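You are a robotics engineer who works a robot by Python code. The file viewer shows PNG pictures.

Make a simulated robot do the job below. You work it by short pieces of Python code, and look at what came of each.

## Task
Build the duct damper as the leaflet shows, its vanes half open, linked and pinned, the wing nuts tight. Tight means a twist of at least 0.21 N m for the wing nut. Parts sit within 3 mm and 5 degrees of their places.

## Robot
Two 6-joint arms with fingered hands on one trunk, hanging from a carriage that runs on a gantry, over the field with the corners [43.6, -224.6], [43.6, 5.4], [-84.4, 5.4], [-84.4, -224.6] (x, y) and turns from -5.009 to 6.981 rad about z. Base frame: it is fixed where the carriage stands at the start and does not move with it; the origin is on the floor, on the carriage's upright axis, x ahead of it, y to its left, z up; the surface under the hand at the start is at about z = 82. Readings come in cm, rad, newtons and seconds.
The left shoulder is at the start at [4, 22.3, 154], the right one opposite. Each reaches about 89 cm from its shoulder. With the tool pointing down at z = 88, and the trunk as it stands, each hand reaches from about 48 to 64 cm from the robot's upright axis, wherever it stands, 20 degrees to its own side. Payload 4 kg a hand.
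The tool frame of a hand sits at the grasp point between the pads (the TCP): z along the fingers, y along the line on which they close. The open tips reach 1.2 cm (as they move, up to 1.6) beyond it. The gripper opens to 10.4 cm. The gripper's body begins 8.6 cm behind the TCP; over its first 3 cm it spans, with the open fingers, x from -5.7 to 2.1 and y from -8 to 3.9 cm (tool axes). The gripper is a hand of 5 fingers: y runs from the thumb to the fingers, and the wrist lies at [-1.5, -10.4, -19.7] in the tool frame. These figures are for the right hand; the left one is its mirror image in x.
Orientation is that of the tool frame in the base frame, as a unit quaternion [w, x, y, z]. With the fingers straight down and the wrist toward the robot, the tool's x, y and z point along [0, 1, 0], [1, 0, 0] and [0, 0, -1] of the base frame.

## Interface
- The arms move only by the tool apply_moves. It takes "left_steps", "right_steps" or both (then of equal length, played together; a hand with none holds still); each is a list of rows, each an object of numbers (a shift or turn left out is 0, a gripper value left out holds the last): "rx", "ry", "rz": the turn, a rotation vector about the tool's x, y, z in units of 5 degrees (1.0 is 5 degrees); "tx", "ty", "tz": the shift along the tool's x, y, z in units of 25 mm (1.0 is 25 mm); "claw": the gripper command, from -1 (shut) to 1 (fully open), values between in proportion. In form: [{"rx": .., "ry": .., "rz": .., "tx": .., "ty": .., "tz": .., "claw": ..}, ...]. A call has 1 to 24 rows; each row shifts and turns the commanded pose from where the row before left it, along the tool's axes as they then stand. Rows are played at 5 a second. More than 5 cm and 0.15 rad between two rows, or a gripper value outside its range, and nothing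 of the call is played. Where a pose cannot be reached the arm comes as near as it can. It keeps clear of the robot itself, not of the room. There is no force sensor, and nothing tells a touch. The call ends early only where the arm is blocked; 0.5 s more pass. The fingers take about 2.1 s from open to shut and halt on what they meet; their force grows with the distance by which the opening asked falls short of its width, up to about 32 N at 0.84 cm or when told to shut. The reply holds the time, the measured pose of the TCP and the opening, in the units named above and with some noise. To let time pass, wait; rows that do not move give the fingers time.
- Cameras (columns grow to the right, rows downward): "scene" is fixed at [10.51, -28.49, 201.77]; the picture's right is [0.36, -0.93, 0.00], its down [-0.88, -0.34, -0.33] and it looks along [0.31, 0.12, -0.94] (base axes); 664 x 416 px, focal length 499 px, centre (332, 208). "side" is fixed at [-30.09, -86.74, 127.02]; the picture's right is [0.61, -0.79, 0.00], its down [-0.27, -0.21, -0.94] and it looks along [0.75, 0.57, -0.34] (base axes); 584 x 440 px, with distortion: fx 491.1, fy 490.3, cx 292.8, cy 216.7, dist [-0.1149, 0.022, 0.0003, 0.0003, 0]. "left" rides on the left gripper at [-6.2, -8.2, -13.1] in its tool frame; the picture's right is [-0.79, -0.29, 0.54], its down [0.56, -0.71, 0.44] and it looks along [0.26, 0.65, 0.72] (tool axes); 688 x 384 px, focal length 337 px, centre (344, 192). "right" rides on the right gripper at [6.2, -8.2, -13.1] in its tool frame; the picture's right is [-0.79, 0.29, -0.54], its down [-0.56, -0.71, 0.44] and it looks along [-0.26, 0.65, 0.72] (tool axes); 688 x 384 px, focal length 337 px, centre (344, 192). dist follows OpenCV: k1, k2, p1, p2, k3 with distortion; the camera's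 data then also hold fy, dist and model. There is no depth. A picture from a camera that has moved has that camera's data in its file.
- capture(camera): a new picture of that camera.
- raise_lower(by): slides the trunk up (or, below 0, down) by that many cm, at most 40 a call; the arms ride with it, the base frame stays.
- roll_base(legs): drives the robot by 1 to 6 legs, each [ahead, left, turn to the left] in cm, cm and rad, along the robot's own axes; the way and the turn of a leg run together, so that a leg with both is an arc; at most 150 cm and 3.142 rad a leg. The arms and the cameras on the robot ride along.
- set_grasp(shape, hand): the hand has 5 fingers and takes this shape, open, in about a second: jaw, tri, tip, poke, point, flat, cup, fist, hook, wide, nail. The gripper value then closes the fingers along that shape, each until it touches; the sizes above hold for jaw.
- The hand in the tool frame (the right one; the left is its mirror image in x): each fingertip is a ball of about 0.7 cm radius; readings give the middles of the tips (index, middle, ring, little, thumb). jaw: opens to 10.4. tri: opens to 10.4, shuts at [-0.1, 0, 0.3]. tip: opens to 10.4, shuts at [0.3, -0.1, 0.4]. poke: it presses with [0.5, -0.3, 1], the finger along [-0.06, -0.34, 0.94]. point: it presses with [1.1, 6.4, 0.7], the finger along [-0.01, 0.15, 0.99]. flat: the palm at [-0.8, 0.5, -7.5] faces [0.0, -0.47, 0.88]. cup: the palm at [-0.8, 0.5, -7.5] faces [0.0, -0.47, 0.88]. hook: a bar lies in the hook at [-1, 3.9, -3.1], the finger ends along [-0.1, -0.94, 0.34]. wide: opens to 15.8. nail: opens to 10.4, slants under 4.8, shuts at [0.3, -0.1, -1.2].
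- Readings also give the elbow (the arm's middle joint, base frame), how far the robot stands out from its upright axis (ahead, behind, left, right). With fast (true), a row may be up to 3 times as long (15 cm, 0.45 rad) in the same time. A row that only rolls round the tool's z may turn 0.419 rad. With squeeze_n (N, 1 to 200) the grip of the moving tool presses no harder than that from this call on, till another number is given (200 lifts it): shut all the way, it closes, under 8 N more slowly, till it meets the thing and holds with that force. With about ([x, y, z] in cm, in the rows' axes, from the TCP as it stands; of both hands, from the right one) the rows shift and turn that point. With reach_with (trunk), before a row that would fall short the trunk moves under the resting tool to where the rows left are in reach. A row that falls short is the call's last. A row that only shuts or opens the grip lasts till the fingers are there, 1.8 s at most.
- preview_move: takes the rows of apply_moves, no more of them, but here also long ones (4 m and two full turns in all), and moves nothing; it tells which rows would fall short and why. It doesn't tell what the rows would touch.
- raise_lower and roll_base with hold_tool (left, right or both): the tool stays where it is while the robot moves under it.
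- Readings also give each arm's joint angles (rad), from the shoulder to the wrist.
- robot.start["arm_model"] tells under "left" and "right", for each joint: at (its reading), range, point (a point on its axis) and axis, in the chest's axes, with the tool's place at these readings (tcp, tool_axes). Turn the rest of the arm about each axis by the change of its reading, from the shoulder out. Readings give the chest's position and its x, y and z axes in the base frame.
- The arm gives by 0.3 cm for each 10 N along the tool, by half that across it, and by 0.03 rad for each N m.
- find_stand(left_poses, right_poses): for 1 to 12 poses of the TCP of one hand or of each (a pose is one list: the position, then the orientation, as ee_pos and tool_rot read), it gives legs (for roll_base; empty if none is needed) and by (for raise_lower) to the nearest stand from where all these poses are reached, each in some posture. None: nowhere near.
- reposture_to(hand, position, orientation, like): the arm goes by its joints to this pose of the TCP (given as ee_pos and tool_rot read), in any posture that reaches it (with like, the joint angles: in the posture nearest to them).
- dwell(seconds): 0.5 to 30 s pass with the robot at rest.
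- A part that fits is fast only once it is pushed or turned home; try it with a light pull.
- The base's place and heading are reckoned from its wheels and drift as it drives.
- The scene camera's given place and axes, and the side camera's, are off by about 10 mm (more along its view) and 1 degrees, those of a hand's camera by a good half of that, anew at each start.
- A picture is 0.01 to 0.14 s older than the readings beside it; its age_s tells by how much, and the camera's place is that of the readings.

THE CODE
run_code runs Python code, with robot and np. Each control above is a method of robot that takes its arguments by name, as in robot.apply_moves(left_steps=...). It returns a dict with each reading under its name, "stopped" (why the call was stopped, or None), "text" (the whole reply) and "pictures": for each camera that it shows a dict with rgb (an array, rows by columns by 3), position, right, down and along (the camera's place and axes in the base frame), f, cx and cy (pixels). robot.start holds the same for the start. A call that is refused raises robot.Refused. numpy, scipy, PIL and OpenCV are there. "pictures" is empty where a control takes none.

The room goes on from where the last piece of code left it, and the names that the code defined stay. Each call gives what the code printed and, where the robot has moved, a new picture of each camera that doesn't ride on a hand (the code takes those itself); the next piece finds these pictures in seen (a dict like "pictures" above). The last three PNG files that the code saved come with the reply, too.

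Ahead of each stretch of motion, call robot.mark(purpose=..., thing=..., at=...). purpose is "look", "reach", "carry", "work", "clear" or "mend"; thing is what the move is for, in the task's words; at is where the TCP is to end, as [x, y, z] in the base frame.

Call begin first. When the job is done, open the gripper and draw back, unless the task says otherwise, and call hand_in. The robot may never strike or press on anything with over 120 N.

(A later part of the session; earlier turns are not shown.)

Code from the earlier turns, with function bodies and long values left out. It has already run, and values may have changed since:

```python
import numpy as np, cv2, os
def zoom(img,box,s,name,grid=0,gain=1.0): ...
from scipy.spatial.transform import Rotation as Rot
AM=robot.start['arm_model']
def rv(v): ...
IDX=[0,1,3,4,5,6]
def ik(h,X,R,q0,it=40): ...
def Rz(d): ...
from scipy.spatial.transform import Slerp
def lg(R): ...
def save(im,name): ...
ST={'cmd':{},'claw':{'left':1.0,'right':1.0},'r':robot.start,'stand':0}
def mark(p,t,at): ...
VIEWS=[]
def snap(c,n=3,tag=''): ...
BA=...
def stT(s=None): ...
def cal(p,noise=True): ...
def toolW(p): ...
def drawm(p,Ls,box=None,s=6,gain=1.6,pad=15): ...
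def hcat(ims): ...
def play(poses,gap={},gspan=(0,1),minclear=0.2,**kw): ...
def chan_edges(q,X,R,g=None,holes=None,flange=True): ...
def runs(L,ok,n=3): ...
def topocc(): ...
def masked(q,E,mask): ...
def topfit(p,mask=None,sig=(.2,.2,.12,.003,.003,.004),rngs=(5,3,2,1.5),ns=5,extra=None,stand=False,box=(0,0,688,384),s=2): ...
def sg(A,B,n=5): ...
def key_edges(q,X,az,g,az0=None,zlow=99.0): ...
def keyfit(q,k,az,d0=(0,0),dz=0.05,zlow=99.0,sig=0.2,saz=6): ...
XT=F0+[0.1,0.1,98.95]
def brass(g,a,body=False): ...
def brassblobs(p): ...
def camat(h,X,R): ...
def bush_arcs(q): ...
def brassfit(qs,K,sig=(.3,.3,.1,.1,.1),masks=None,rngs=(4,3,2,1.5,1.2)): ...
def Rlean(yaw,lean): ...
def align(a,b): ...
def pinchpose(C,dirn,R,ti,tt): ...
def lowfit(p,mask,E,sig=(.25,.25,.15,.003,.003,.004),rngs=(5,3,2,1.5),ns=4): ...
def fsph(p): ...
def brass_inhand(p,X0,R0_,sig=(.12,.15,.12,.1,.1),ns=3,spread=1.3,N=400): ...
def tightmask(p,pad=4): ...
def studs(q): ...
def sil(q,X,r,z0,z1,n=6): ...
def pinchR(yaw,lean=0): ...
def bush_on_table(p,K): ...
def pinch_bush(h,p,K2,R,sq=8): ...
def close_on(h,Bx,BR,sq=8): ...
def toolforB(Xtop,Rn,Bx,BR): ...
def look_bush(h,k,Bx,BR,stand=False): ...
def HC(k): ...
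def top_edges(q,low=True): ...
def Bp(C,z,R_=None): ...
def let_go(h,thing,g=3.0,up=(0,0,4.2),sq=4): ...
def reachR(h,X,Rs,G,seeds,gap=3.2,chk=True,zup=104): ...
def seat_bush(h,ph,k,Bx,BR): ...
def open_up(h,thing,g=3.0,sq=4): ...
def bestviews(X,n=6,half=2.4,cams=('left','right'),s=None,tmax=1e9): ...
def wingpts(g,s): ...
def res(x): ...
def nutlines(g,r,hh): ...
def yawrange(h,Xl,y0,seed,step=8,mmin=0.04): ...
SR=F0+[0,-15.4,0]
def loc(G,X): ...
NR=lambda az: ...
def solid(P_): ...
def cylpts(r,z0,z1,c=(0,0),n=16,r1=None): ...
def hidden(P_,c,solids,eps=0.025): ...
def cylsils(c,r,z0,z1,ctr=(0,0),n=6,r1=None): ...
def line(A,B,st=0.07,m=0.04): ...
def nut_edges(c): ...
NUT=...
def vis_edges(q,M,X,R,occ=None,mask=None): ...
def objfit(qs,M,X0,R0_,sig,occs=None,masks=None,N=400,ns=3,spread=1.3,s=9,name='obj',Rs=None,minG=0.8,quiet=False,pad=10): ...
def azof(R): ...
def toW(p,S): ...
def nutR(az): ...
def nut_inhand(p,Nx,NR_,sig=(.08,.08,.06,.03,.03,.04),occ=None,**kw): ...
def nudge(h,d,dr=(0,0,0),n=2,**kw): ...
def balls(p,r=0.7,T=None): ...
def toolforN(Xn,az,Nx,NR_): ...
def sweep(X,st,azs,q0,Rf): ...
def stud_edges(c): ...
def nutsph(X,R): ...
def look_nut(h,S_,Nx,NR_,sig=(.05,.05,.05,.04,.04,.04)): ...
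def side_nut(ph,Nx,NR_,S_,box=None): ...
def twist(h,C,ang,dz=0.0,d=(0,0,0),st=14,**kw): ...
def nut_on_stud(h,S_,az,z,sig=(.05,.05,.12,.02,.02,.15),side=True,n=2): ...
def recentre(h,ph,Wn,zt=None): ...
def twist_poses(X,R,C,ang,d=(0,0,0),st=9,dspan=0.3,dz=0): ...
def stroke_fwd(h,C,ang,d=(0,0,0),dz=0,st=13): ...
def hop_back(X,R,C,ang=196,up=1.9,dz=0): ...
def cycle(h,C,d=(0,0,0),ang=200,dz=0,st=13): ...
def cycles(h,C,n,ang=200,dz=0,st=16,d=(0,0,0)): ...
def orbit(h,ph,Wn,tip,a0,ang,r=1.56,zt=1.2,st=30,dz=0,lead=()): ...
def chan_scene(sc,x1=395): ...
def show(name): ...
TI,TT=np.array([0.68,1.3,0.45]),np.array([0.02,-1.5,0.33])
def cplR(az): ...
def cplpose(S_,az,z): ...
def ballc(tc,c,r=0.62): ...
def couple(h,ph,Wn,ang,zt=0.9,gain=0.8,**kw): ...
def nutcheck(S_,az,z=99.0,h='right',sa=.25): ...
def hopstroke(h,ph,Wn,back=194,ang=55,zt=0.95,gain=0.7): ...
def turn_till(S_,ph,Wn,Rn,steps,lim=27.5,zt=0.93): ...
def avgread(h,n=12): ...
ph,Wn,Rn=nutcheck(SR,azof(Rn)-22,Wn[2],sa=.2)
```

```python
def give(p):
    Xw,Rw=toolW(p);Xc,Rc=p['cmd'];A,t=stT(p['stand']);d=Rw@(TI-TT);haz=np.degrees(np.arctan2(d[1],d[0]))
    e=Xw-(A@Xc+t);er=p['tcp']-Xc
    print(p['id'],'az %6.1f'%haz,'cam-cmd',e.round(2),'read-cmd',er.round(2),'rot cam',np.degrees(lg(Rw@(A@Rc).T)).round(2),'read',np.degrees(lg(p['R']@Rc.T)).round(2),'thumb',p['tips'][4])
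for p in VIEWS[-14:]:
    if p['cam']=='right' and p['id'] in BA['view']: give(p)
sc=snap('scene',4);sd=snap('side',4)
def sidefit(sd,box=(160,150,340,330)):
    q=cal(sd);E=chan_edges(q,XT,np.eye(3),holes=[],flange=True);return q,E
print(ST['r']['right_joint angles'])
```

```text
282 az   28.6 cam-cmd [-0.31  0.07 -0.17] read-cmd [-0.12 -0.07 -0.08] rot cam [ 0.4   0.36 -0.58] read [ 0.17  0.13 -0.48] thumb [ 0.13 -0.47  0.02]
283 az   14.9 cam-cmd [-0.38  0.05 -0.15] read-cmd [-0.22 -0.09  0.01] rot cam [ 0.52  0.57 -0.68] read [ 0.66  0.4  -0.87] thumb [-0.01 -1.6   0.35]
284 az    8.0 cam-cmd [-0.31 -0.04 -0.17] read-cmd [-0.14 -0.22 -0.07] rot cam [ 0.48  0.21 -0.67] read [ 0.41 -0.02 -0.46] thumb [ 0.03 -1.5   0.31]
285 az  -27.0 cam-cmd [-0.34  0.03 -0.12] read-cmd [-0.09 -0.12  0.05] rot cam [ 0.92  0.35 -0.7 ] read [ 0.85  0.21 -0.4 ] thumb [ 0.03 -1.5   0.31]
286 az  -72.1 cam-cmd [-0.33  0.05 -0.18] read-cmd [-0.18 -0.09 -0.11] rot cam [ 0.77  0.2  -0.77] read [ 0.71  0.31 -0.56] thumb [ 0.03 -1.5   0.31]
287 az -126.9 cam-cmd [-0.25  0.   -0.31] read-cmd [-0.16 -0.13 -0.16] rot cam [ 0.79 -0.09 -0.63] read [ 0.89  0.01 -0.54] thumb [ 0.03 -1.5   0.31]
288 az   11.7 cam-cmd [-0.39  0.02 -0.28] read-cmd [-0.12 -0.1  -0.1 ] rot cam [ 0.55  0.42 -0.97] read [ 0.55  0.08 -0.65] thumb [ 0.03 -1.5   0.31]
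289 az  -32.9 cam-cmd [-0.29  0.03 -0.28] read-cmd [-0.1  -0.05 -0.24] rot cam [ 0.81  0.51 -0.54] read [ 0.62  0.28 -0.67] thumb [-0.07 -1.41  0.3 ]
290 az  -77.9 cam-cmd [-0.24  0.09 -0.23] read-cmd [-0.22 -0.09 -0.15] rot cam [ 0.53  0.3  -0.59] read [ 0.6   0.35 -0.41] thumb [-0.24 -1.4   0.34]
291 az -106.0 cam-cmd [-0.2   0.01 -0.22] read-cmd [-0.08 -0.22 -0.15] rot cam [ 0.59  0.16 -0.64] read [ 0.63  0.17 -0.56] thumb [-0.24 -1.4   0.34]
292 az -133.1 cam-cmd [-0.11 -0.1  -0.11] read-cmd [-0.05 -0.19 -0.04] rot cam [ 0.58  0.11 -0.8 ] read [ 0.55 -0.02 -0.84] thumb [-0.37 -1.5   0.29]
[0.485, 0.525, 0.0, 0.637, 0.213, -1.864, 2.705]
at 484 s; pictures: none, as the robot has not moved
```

```python
lib21='''
TI,TT=np.array([0.68,1.3,0.45]),np.array([0.02,-1.5,0.33]);TC=(TI+TT)/2
EB=dict(e=np.array([-0.32,0.03,-0.22]),r=np.radians([0.7,0.25,-0.72]))
def w2c(X,R):
    A,t=stT(ST['stand']);return (A.T@(X-EB['e']-t),A.T@rv(-EB['r'])@R)
def cplgeo(naz,dl,gap,C,zt=0.95,extra=0):
    """hand pose with both tips behind the wings at naz, the thumb bent by dl"""
    k=(1.35-gap)/2;I=TI-[0,k,0];T=TT+[-dl,k,0];R0_=cplR(0);v=R0_@(I-T);r=max(np.hypot(*v[:2])/2,1.33)
    R=Rz(naz+np.degrees(np.arcsin(0.77/r))+extra-np.degrees(np.arctan2(v[1],v[0])))@R0_
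    return (np.array(C)+[0,0,zt]-R@(I+T)/2,R)
def hazof(R): d=R@(TI-TT);return np.degrees(np.arctan2(d[1],d[0]))
def hop_poses(a0,a1,C,up=1.9,zt=0.95):
    """unloaded hop of the tips' line from a0 up to a1"""
    m=int(np.ceil((a1-a0-35)/22.5));a=np.r_[a0+5,a0+11,a0+18,np.linspace(a0+18,a1-17,m+1)[1:],a1-9,a1-2,a1,a1];z=np.r_[.5,1.3,1.9,[1.9]*m,1.9,1.3,0.4,0]*up/1.9
    return [(np.array(C)+[0,0,zt+u]-cplR(t)@TC,cplR(t)) for t,u in zip(a,z)]
def playW(h,Ps,**kw): return play({h:[w2c(*p) for p in Ps]},minclear=-5,**kw)
'''
open('lib21.py','w').write(lib21);exec(lib21)
C=SR+[0.04,0.04,98.95]
n0=-153.4
Ps=[cplgeo(n0,0.2,1.35,C),cplgeo(n0,0,1.35,C,extra=3)]
print([hazof(p[1]) for p in Ps])
Ps+=hop_poses(hazof(Ps[-1][1]),67,C)
n1=n0+180
S2=[cplgeo(n1,0,1.35,C),cplgeo(n1,0.3,1.3,C),cplgeo(n1-2,0.55,1.15,C),cplgeo(n1-9,0.62,1.0,C),cplgeo(n1-16,0.67,1.0,C),cplgeo(n1-22,0.7,1.0,C),cplgeo(n1-25,0.72,1.0,C)]
print(len(Ps),[round(hazof(p[1])) for p in Ps+S2])
print(w2c(*Ps[0])[0]-ST['cmd']['right'][0],np.degrees(lg(w2c(*Ps[0])[1]@ST['cmd']['right'][1].T)))
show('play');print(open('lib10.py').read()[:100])
import textwrap
s=open('lib2.py').read();i=s.find('def play');print(s[i:i+1800])
```

```text
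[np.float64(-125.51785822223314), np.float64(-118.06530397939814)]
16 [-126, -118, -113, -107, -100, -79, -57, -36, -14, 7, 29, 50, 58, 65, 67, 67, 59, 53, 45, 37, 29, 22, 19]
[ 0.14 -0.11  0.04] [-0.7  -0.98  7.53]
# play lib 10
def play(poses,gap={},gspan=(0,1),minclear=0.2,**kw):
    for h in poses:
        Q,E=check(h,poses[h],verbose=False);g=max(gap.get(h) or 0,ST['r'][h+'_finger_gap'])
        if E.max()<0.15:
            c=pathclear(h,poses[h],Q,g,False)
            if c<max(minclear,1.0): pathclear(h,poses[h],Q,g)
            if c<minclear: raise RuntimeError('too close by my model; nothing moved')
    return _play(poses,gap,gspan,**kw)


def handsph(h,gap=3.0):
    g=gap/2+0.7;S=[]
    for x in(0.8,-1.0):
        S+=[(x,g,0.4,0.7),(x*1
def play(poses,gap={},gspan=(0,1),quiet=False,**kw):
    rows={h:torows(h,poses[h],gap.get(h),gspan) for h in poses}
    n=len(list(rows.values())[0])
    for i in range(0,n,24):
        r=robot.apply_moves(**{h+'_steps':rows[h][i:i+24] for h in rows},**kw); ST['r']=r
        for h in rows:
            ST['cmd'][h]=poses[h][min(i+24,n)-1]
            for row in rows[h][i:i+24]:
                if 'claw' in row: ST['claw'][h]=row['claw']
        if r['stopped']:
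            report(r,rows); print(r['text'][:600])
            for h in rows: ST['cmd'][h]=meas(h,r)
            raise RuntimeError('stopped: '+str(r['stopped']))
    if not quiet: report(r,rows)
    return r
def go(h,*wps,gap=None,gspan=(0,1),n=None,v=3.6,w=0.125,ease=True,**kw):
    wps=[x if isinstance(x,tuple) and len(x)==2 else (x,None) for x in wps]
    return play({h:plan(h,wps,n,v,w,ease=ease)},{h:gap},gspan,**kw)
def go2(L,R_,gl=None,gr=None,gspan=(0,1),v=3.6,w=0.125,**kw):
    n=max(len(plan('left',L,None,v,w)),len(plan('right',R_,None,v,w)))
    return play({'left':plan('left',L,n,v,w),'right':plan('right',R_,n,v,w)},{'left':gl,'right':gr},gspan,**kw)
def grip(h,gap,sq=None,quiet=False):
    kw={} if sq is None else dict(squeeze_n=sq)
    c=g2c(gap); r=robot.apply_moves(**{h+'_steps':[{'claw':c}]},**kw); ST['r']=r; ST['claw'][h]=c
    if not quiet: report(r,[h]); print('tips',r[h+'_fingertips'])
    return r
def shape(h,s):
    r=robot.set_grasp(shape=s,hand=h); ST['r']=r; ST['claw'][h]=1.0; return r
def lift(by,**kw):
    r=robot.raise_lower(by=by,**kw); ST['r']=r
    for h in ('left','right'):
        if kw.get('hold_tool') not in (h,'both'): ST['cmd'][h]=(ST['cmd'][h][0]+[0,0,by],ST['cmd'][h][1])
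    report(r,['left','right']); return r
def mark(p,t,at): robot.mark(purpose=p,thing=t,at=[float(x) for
at 484 s; pictures: none, as the robot has not moved
```

```python
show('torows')
N=len(Ps+S2)
mark('work','wing nut',w2c(*S2[-1])[0])
r=playW('right',Ps+S2,gap={'right':1.0},gspan=(18/N,19/N))
ph,Wn,Rn=nutcheck(SR,n1-22,98.96,sa=.2);give(ph)
```

```text
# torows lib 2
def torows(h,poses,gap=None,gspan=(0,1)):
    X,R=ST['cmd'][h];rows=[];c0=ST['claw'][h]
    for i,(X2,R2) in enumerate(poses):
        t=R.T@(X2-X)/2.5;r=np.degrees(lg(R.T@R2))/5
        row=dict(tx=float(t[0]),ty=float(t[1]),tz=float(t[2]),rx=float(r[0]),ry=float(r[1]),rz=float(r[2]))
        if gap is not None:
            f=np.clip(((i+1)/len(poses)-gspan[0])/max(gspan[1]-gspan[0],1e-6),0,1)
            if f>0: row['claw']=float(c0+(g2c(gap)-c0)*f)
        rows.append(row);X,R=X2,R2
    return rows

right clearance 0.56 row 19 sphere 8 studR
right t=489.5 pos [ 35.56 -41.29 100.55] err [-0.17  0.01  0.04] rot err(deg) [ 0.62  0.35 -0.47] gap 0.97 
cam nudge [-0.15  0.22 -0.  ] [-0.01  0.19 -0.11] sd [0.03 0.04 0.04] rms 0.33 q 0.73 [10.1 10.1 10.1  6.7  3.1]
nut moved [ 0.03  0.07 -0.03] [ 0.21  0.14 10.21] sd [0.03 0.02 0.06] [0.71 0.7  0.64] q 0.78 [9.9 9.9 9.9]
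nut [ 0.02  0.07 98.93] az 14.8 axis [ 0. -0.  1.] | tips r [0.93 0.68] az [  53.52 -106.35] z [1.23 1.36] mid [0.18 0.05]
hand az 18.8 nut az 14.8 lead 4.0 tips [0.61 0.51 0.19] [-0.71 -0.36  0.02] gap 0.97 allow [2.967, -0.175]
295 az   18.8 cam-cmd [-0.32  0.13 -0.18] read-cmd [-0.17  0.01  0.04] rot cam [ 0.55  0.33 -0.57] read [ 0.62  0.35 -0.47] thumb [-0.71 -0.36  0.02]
at 489 s; pictures: scene, side, a.png, b.png
```

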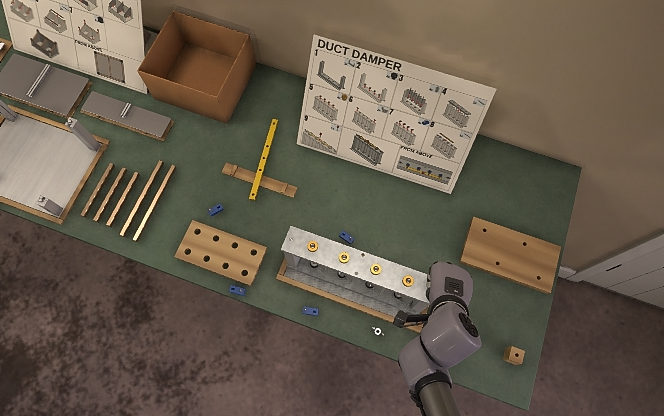

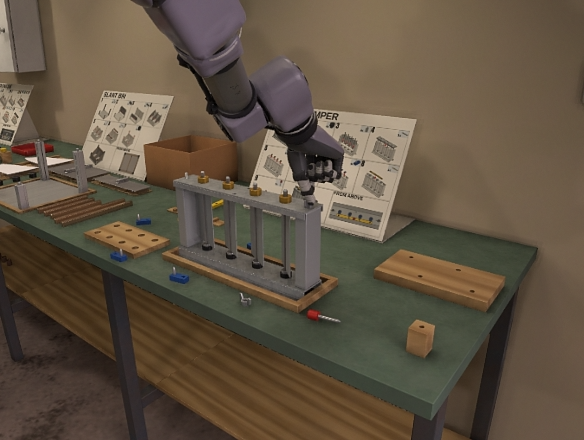

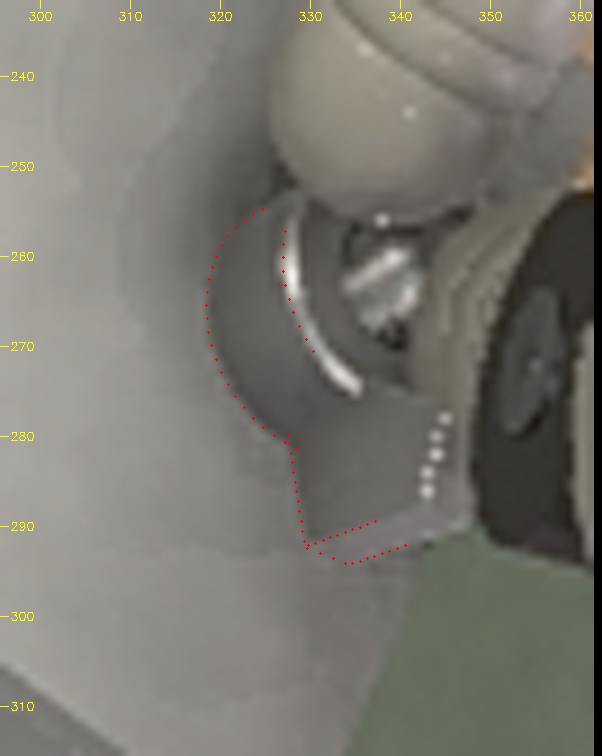

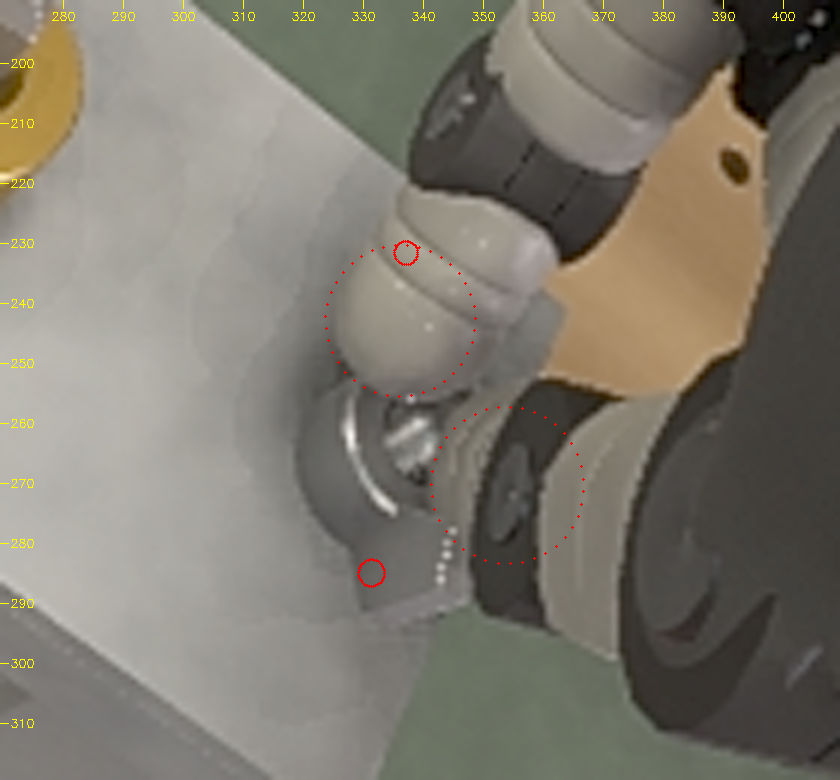

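```python
n1=14.8
S2=[cplgeo(n1,0.75,1.35,C,zt=1.05),cplgeo(n1,0.55,1.35,C,zt=1.05),cplgeo(n1,0.35,1.35,C,zt=1.0),cplgeo(n1,0.25,1.35,C,zt=1.0),cplgeo(n1,0.25,1.35,C,zt=1.0)]
print([round(hazof(p[1])) for p in S2])
mark('mend','wing nut',w2c(*S2[-1])[0])
r=playW('right',S2,gap={'right':1.4},gspan=(0.2,0.4))
ph,Wn,Rn=nutcheck(SR,n1,98.96,sa=.12);give(ph)
```

```text
[31, 35, 39, 42, 42]
right clearance 0.58 row 1 sphere 8 studR
right t=491.0 pos [ 36.06 -41.41 100.7 ] err [0.23 0.06 0.14] rot err(deg) [ 0.64 -0.04 -0.41] gap 1.43 
cam nudge [-0.06  0.12 -0.18] [-0.07  0.22  0.07] sd [0.03 0.04 0.04] rms 0.30 q 0.79 [10.3 10.3 10.3 10.3  3.4]
nut moved [0.   0.06 0.01] [ 0.06 -0.33  0.08] sd [0.03 0.   0.04] [0.36 0.62 0.18] q 0.69 [8.4 8.4 8.4]
nut [ 0.01  0.06 98.97] az 14.9 axis [-0.01 -0.    1.  ] | tips r [2.03 0.74] az [  39.73 -117.77] z [1.24 1.39] mid [0.61 0.32]
hand az 41.9 nut az 14.9 lead 27.0 tips [0.77 1.37 0.44] [-0.03 -1.23  0.19] gap 1.43 allow [0.0, 0.0]
296 az   41.9 cam-cmd [0.18 0.17 0.03] read-cmd [0.23 0.06 0.14] rot cam [ 0.39  0.13 -0.41] read [ 0.64 -0.04 -0.41] thumb [-0.03 -1.23  0.19]
at 491 s; pictures: scene, side, a.png, b.png
```

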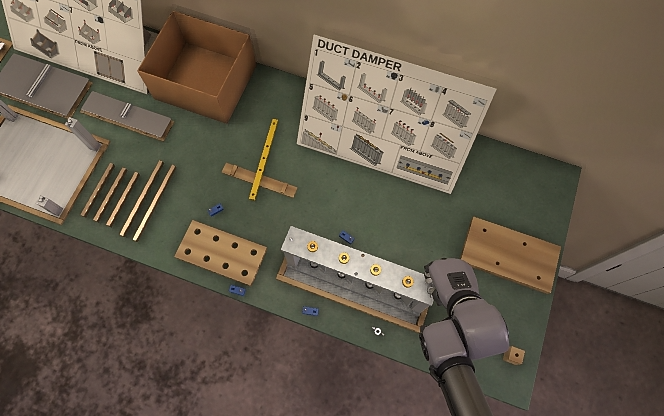

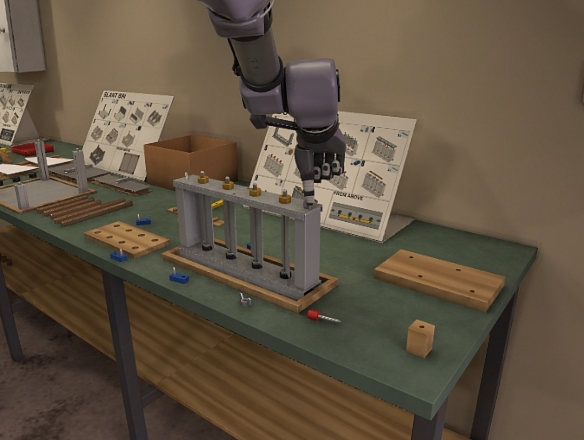

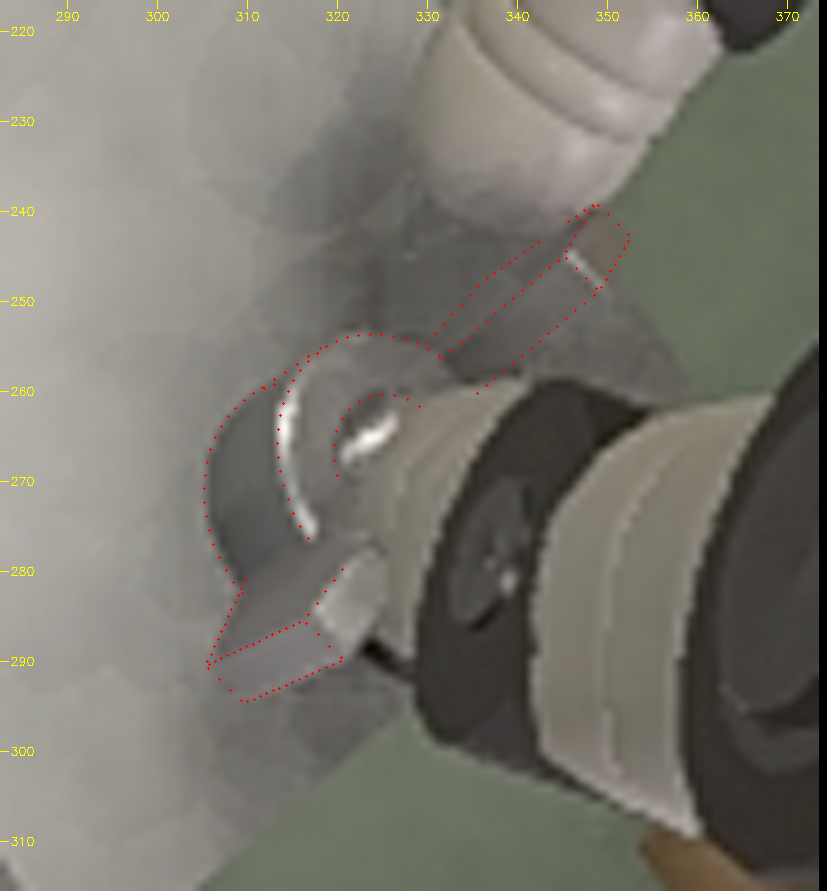

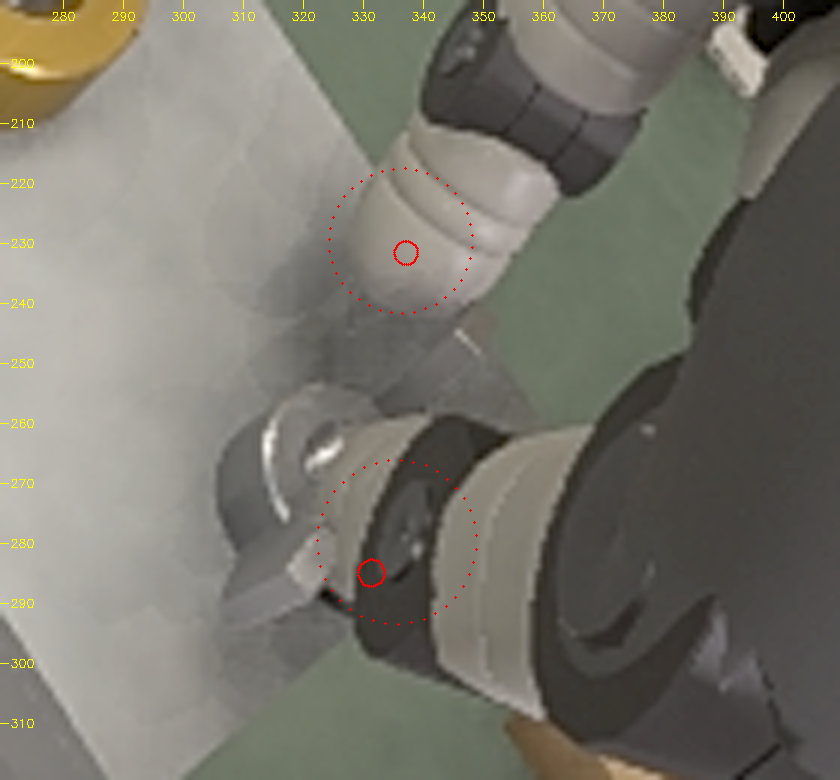

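```python
X,R=ST['cmd']['right']
r=play({'right':[(X+[-0.22,-0.1,-0.05],Rz(-0.5)@R),(X+[-0.36,-0.14,-0.15],Rz(-1)@R)]},minclear=-5)
ph,Wn,Rn=nutcheck(SR,n1,98.96,sa=.12);give(ph)
```

```text
right clearance 0.87 row 0 sphere 8 studR
right t=492.6 pos [ 35.16 -41.67 100.21] err [-0.31 -0.06 -0.2 ] rot err(deg) [ 0.43  0.24 -0.65] gap 1.37 
cam nudge [ 0.    0.14 -0.17] [-0.12  0.14  0.15] sd [0.03 0.04 0.04] rms 0.30 q 0.81 [10.9 10.9 10.9 10.9  4.1]
nut moved [-0.    0.07  0.02] [ 0.24  0.38 -0.92] sd [0.03 0.01 0.04] [0.39 0.44 0.24] q 0.61 [8.4 8.3 8.3]
nut [-0.01  0.08 98.98] az 13.9 axis [ 0.01 -0.    1.  ] | tips r [1.25 1.85] az [  47.3  -135.76] z [0.7  0.76] mid [-0.24 -0.19]
hand az 40.7 nut az 13.9 lead 26.8 tips [0.68 1.43 0.44] [-0.28 -1.52  0.28] gap 1.37 allow [0.0, 0.0]
297 az   40.7 cam-cmd [-0.31  0.02 -0.34] read-cmd [-0.31 -0.06 -0.2 ] rot cam [ 0.11  0.33 -0.57] read [ 0.43  0.24 -0.65] thumb [-0.28 -1.52  0.28]
at 493 s; pictures: scene, side, a.png, b.png
```

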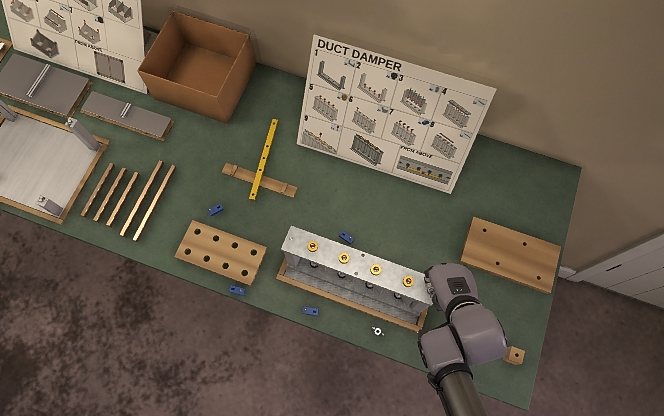

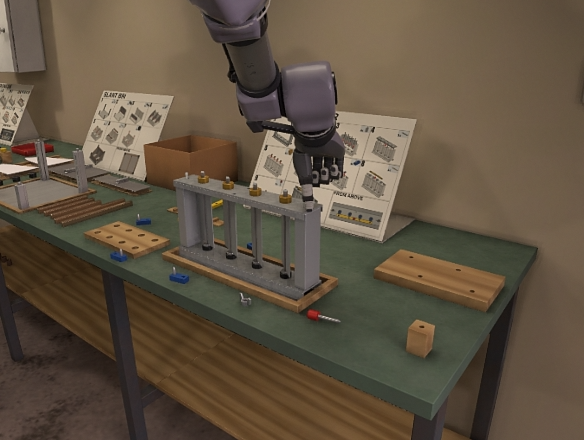

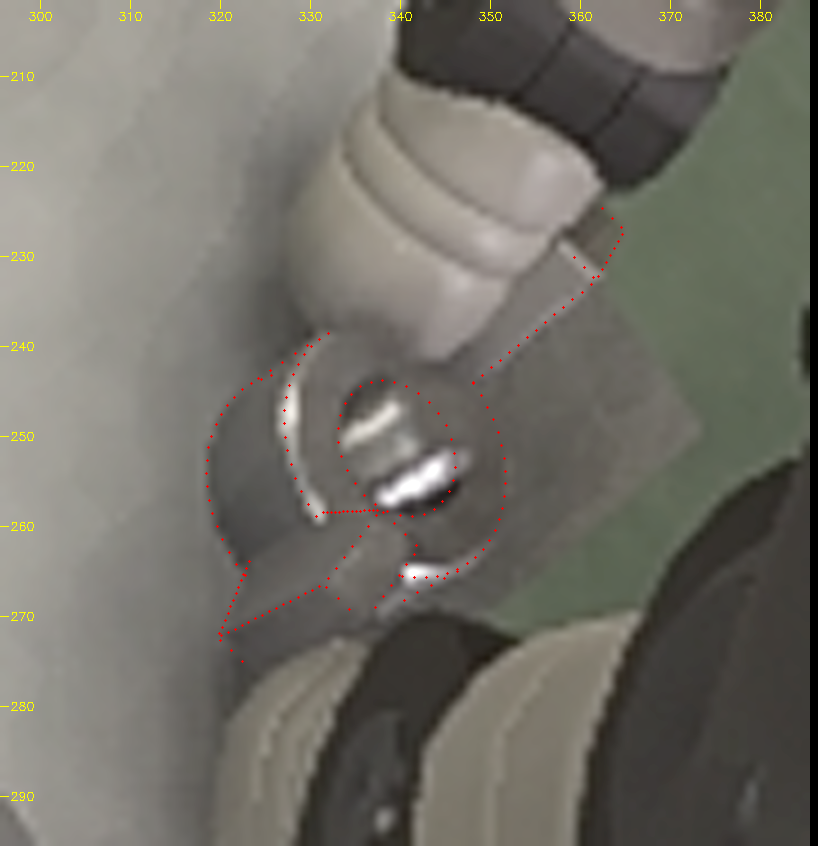

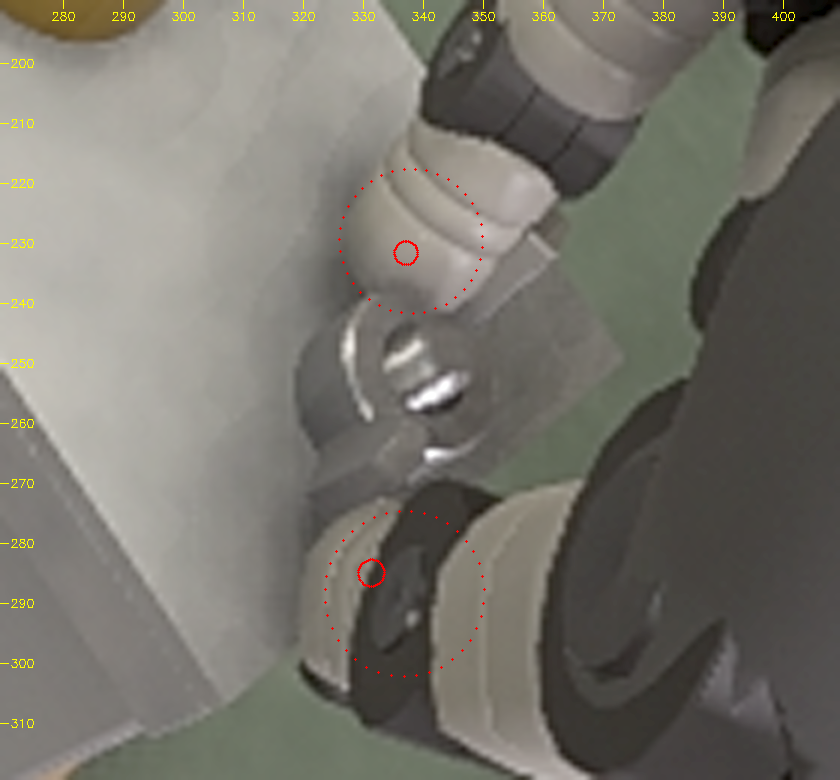

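```python
C=SR+[0.02,0.06,98.95]
S2=[cplgeo(13,0.45,1.35,C+[-.17,-.08,-.05]),cplgeo(10,0.6,1.35,C+[-.05,-.03,0]),cplgeo(4,0.66,1.35,C),cplgeo(-2,0.7,1.35,C),cplgeo(-7,0.73,1.35,C),cplgeo(-10,0.75,1.35,C)]
print([round(hazof(p[1])) for p in S2])
mark('work','wing nut',w2c(*S2[-1])[0])
r=playW('right',S2)
ph,Wn,Rn=nutcheck(SR,-6,98.96,sa=.15);give(ph)
```

```text
[35, 29, 22, 15, 9, 6]
right clearance 0.65 row 2 sphere 8 studR
right t=494.4 pos [ 35.2  -41.65 100.33] err [-0.51 -0.37 -0.18] rot err(deg) [-0.02  0.19  0.16] gap 1.39 
cam nudge [-0.11  0.17 -0.08] [-0.09  0.15  0.04] sd [0.03 0.04 0.04] rms 0.28 q 0.81 [10.3 10.3 10.3  7.   2.5]
nut moved [ 0.03  0.08 -0.05] [-0.04 -0.2  -4.62] sd [0.03 0.02 0.05] [0.48 0.47 0.41] q 0.60 [8. 8. 8.]
nut [ 0.04  0.08 98.91] az -10.6 axis [-0.  0.  1.] | tips r [1.31 1.77] az [  15.15 -168.82] z [0.86 0.86] mid [-0.23  0.  ]
hand az 6.8 nut az -10.6 lead 17.4 tips [0.72 1.3  0.4 ] [-0.3  -1.6   0.29] gap 1.39 allow [2.793, -0.524]
298 az    6.8 cam-cmd [-0.51 -0.18 -0.39] read-cmd [-0.51 -0.37 -0.18] rot cam [-0.03  0.38  0.09] read [-0.02  0.19  0.16] thumb [-0.3  -1.6   0.29]
at 495 s; pictures: scene, side, a.png, b.png
```

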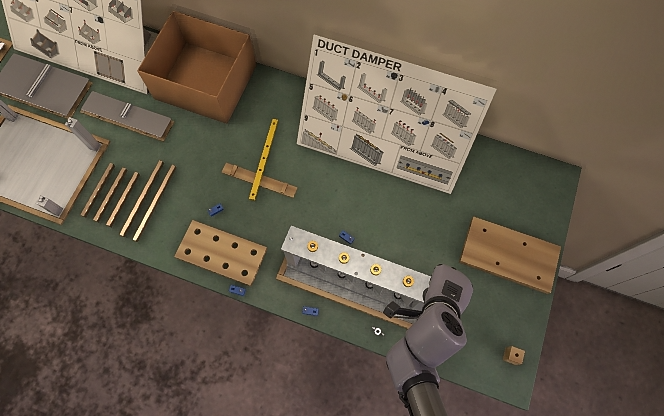

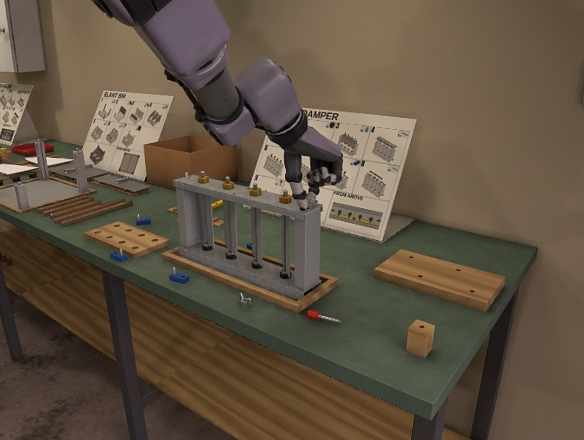

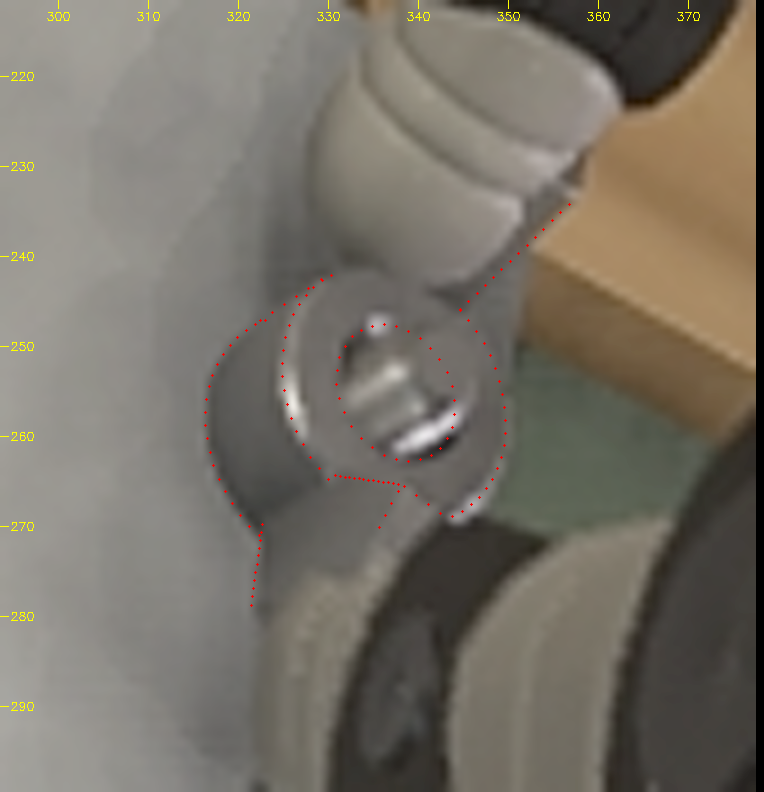

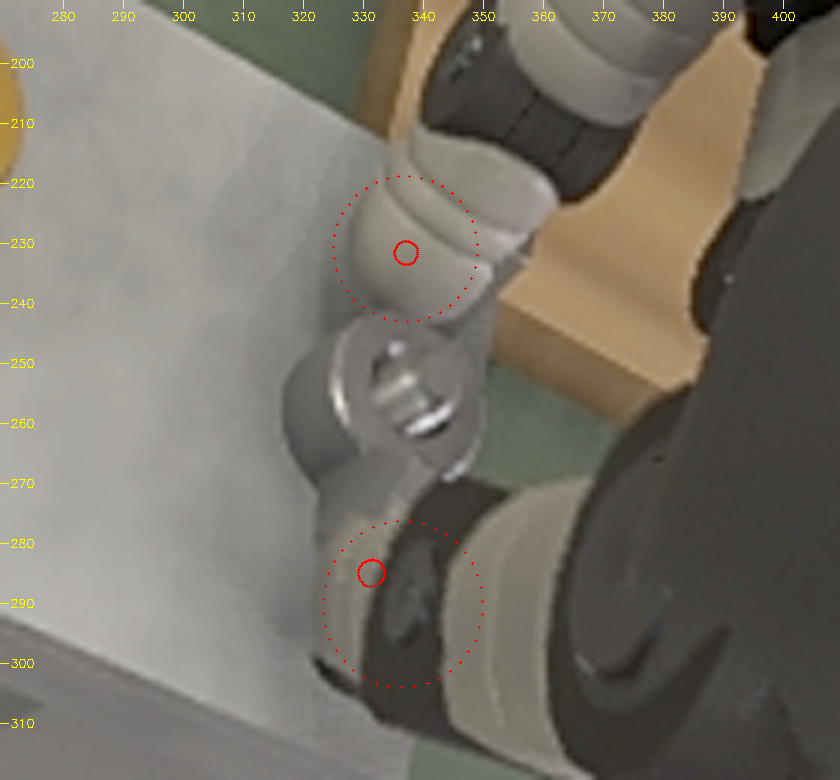

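```python
ph=snap('right',6);sd=snap('side',8);sc=snap('scene',4)
save(hcat([zoom(ph['rgb'],(300,205,380,310),9,None,10,1.8),zoom(sd['rgb'],(288,170,330,218),18,None,10,1.4)]),'a.png')
save(zoom(ph['rgb'],(100,60,560,384),2.6,None,20,1.4),'b.png')
chan_scene(sc,400)
print(ST['r']['right_joint angles'])
```

```text
channel in scene [0.12 0.09] -0.27 [0.01 0.02] rms 0.31
[-0.511, 0.791, 0.0, 1.546, 0.03, -0.623, 1.229]
at 495 s; pictures: a.png, b.png
```

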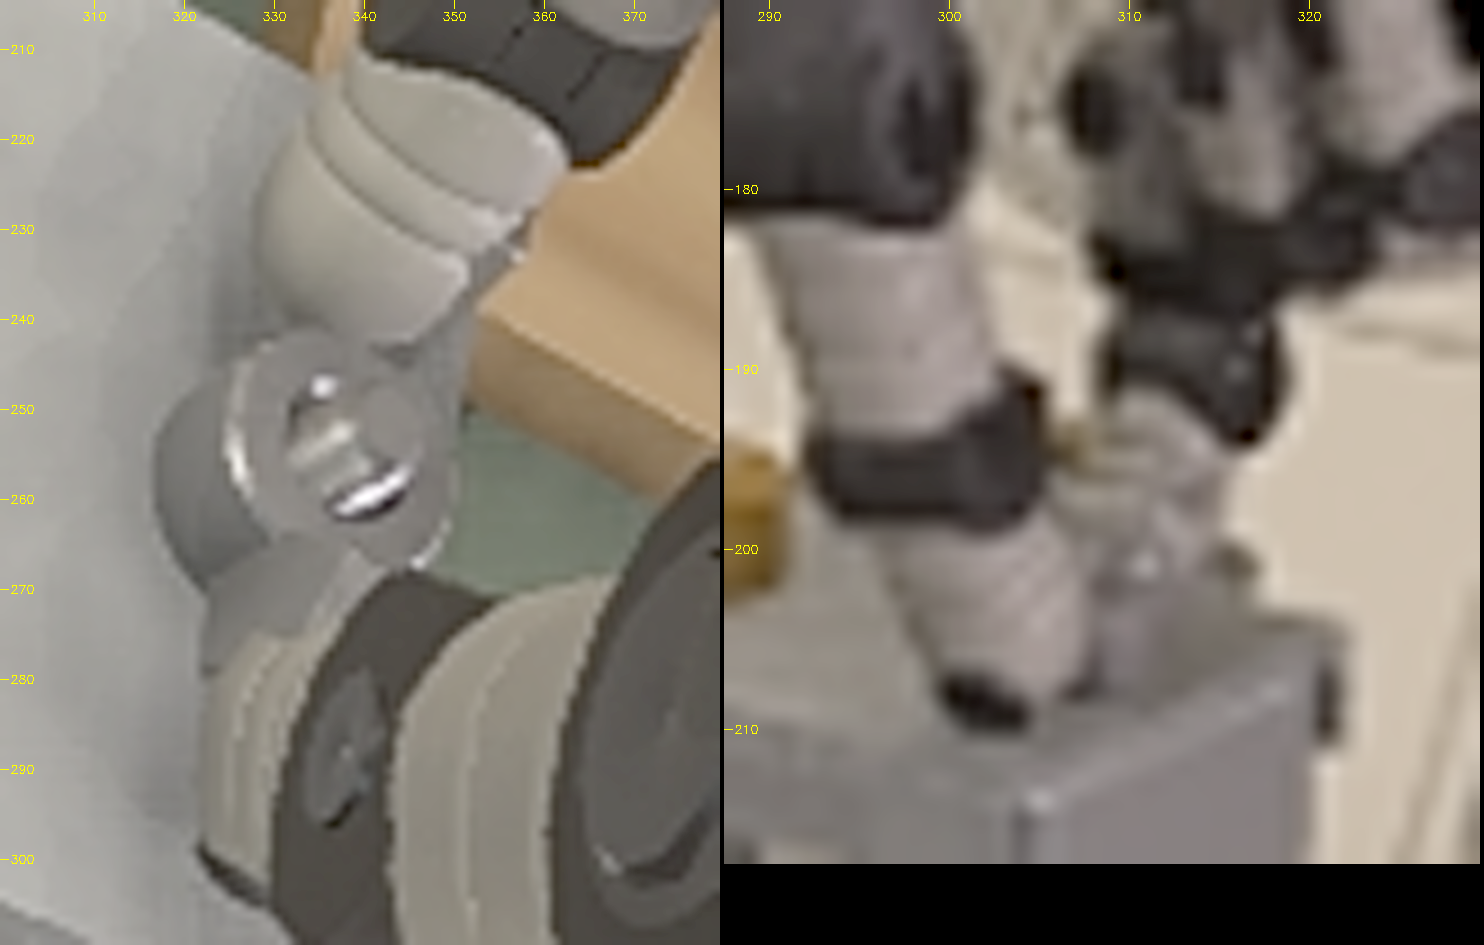

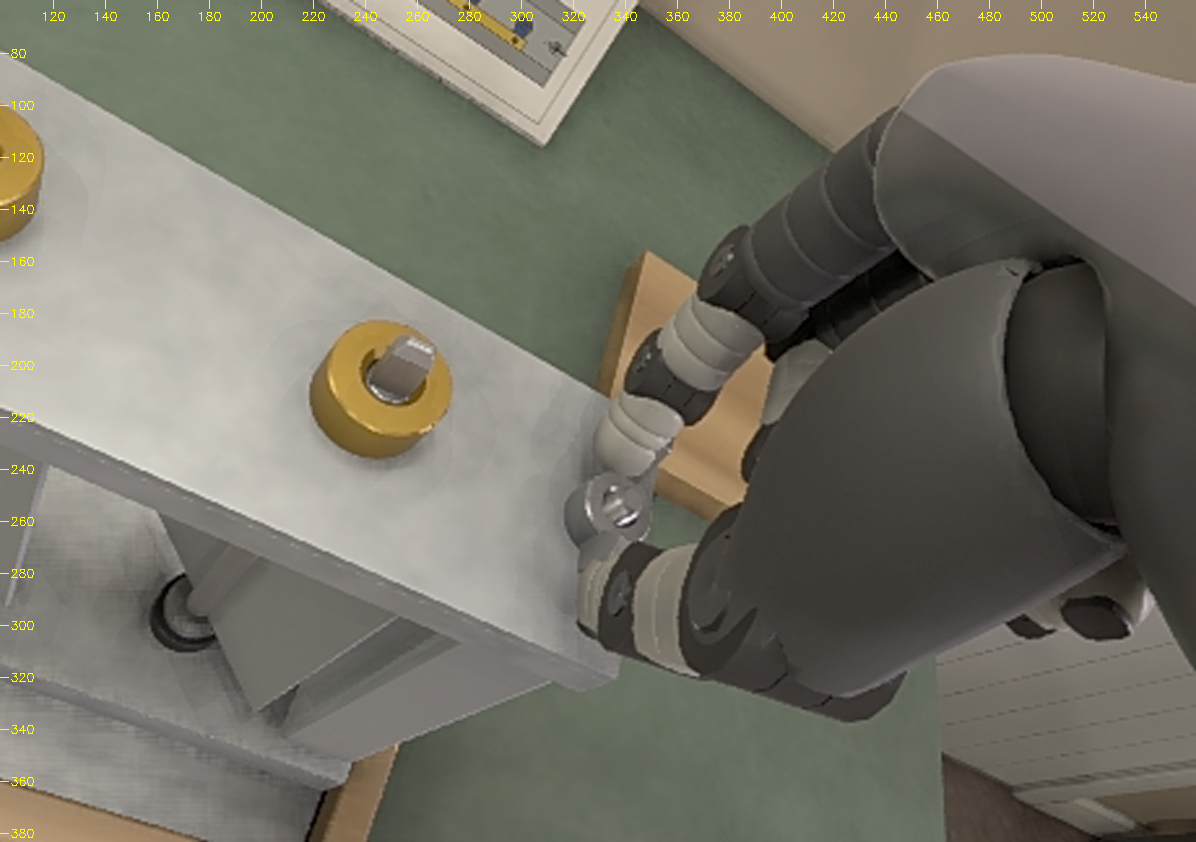

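```python
topfit(ph,tightmask(ph,7),extra=studs);q=cal(ph)
ims=[]
for az in(-20,-10,0):
    Rn_=Rz(az);W_=SR+[0.04,0.08,98.93]
    ims.append(drawm(q,[L@Rn_.T+W_ for L in vis_edges(q,NUT,W_,Rn_)],(305,215,370,305),8,1.8))
save(hcat(ims),'a.png')
```

```text
cam nudge [-0.13  0.17 -0.06] [-0.1   0.15  0.03] sd [0.03 0.04 0.04] rms 0.31 q 0.78 [10.4 10.4  9.9  7.2  2.8]
at 495 s; pictures: a.png
```

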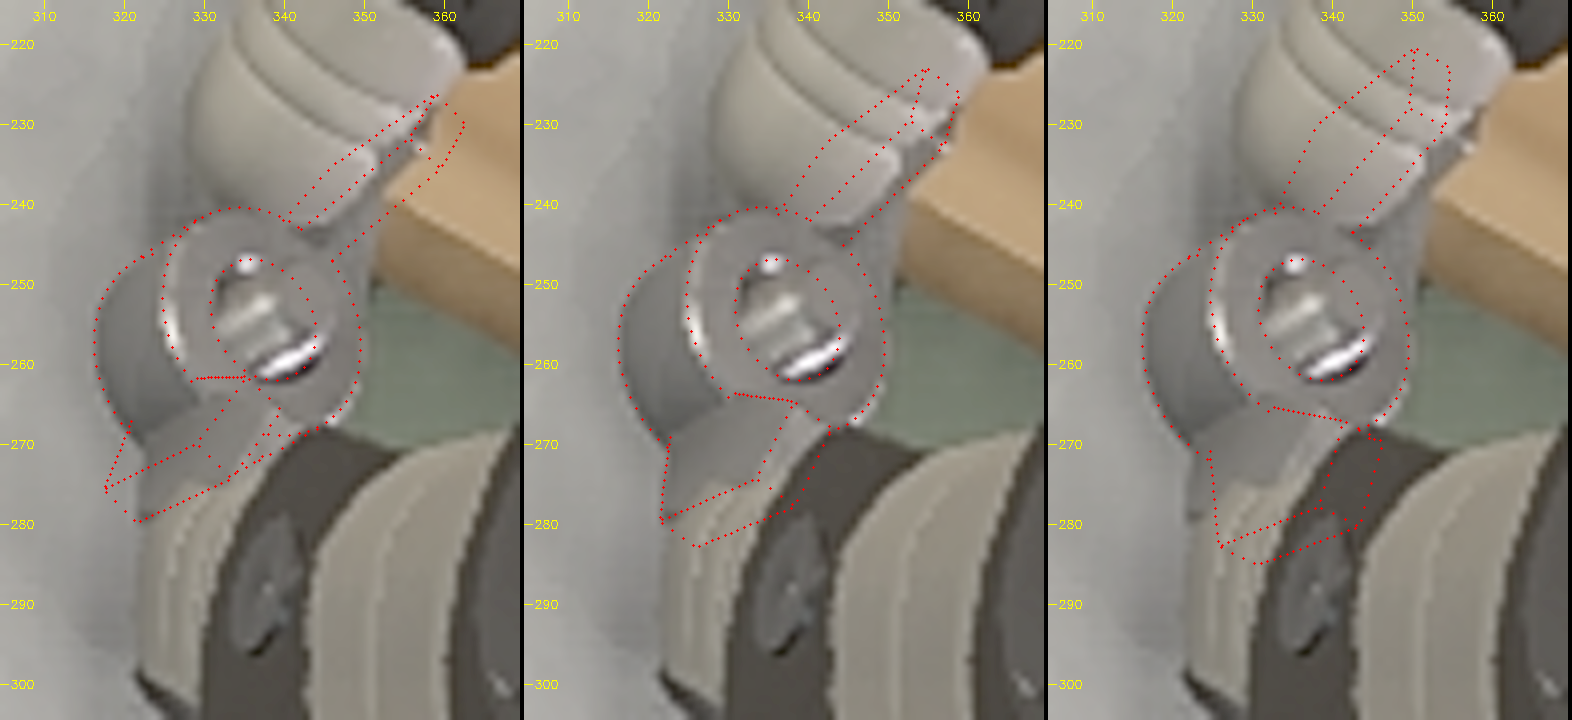

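```python
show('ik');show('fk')
ch=np.array(ST['r']['chest position']);Rch=np.array(ST['r']['chest axes']).T
def qof(X,R,q0): return ik('right',Rch.T@(X-ch),Rch.T@R,q0)[0]
qn=np.array(ST['r']['right_joint angles']);q0=qn.copy()
for p in [v for v in VIEWS[283:] if v['cam']=='right' and v['id'] in BA['view']][::-1]:
    Xc,Rc=p['cmd'];Xw,Rw=toolW(p);A,t=stT(p['stand'])
    Rs=Slerp([0,1],Rot.from_matrix([ST['cmd']['right'][1],Rc]));q0=qn.copy()
    for s in np.linspace(0,1,12): q0=qof(Xc,Rs(s).as_matrix(),q0)
    qa=qof(A.T@(Xw-t),A.T@Rw,q0);qb=qof(p['tcp'],p['R'],q0)
    print(p['id'],'az %5.0f'%hazof(Rw),'q',q0[IDX].round(2),'dq cam',np.degrees(qa-q0)[IDX].round(2),'read',np.degrees(qb-q0)[IDX].round(2))
print(np.degrees(qn-qof(*ST['cmd']['right'],qn)))
```

```text
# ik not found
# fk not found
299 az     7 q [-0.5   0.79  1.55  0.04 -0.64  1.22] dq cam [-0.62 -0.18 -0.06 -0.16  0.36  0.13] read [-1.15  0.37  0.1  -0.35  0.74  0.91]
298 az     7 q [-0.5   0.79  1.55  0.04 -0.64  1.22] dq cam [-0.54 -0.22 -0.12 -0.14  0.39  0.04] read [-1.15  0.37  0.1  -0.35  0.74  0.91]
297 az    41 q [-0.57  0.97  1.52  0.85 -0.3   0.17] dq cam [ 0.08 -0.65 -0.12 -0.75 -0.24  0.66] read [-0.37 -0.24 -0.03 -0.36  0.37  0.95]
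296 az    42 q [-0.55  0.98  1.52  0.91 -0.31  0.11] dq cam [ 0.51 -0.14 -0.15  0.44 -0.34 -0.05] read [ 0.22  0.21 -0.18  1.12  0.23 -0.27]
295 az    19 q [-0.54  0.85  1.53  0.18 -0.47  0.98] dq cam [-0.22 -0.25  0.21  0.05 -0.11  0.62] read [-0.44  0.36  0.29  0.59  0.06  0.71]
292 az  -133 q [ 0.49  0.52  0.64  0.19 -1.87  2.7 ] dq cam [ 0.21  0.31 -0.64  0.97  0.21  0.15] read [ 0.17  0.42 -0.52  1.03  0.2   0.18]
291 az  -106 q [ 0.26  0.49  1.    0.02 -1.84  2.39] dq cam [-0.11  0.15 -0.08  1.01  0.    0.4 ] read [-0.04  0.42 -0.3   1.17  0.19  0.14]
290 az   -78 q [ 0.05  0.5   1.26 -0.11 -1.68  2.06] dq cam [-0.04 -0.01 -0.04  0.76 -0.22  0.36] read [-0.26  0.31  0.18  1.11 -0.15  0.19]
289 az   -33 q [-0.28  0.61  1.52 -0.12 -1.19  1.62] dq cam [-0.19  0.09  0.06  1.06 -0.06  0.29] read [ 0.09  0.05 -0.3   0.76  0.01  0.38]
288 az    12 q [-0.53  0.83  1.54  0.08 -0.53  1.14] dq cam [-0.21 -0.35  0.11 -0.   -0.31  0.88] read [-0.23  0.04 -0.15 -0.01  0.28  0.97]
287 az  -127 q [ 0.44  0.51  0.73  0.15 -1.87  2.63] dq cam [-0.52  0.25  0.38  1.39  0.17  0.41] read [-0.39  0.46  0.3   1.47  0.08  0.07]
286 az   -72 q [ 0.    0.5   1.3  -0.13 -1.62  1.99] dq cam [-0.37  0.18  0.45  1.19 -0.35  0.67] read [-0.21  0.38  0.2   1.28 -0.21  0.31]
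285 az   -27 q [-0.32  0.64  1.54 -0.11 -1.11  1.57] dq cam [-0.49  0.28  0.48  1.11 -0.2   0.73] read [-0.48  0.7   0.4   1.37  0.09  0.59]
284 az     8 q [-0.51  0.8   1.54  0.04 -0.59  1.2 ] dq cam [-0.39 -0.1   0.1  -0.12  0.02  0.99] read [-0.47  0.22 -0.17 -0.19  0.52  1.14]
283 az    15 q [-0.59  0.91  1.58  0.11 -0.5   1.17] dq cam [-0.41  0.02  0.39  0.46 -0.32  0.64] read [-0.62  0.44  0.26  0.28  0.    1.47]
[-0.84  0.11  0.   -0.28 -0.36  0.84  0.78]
at 495 s; pictures: none, as the robot has not moved
```

```python
a=AM['right'];Rt=np.array(a['tool_axes']).T if np.array(a['tool_axes']).shape==(3,3) else None
print(a['tool_axes'],a['tcp'])
for j in (4,5,6):
    p_=Rt.T@(np.array(a['point'][j])-a['tcp']);u=Rt.T@np.array(a['axis'][j]);c=np.array([0.2,-0.1,0.35])
    print(j,'point',p_,'axis',u,'moment arm for force along tool x,y,z (cm)',[round(float(np.cross(c-p_,e)@u),2) for e in np.eye(3)],'range',a['range'][j])
```

```text
[[-0.0005, 1.0, 0.0001], [1.0, 0.0005, -0.0002], [-0.0002, 0.0001, -1.0]] [37.48, -35.88, -33.45]
4 point [-12.7  -29.17 -17.78] axis [0.71 0.7  0.05] moment arm for force along tool x,y,z (cm) [11.21, -12.23, 11.64] range [-2.86234, 2.86234]
5 point [ -1.49 -10.44 -19.72] axis [-0.6   0.64 -0.48] moment arm for force along tool x,y,z (cm) [17.86, 11.15, -7.26] range [-2.00713, 2.00713]
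6 point [ -1.49  -7.13 -15.33] axis [0.  0.6 0.8] moment arm for force along tool x,y,z (cm) [3.82, 1.35, -1.02] range [-3.00197, 3.00197]
at 495 s; pictures: none, as the robot has not moved
```

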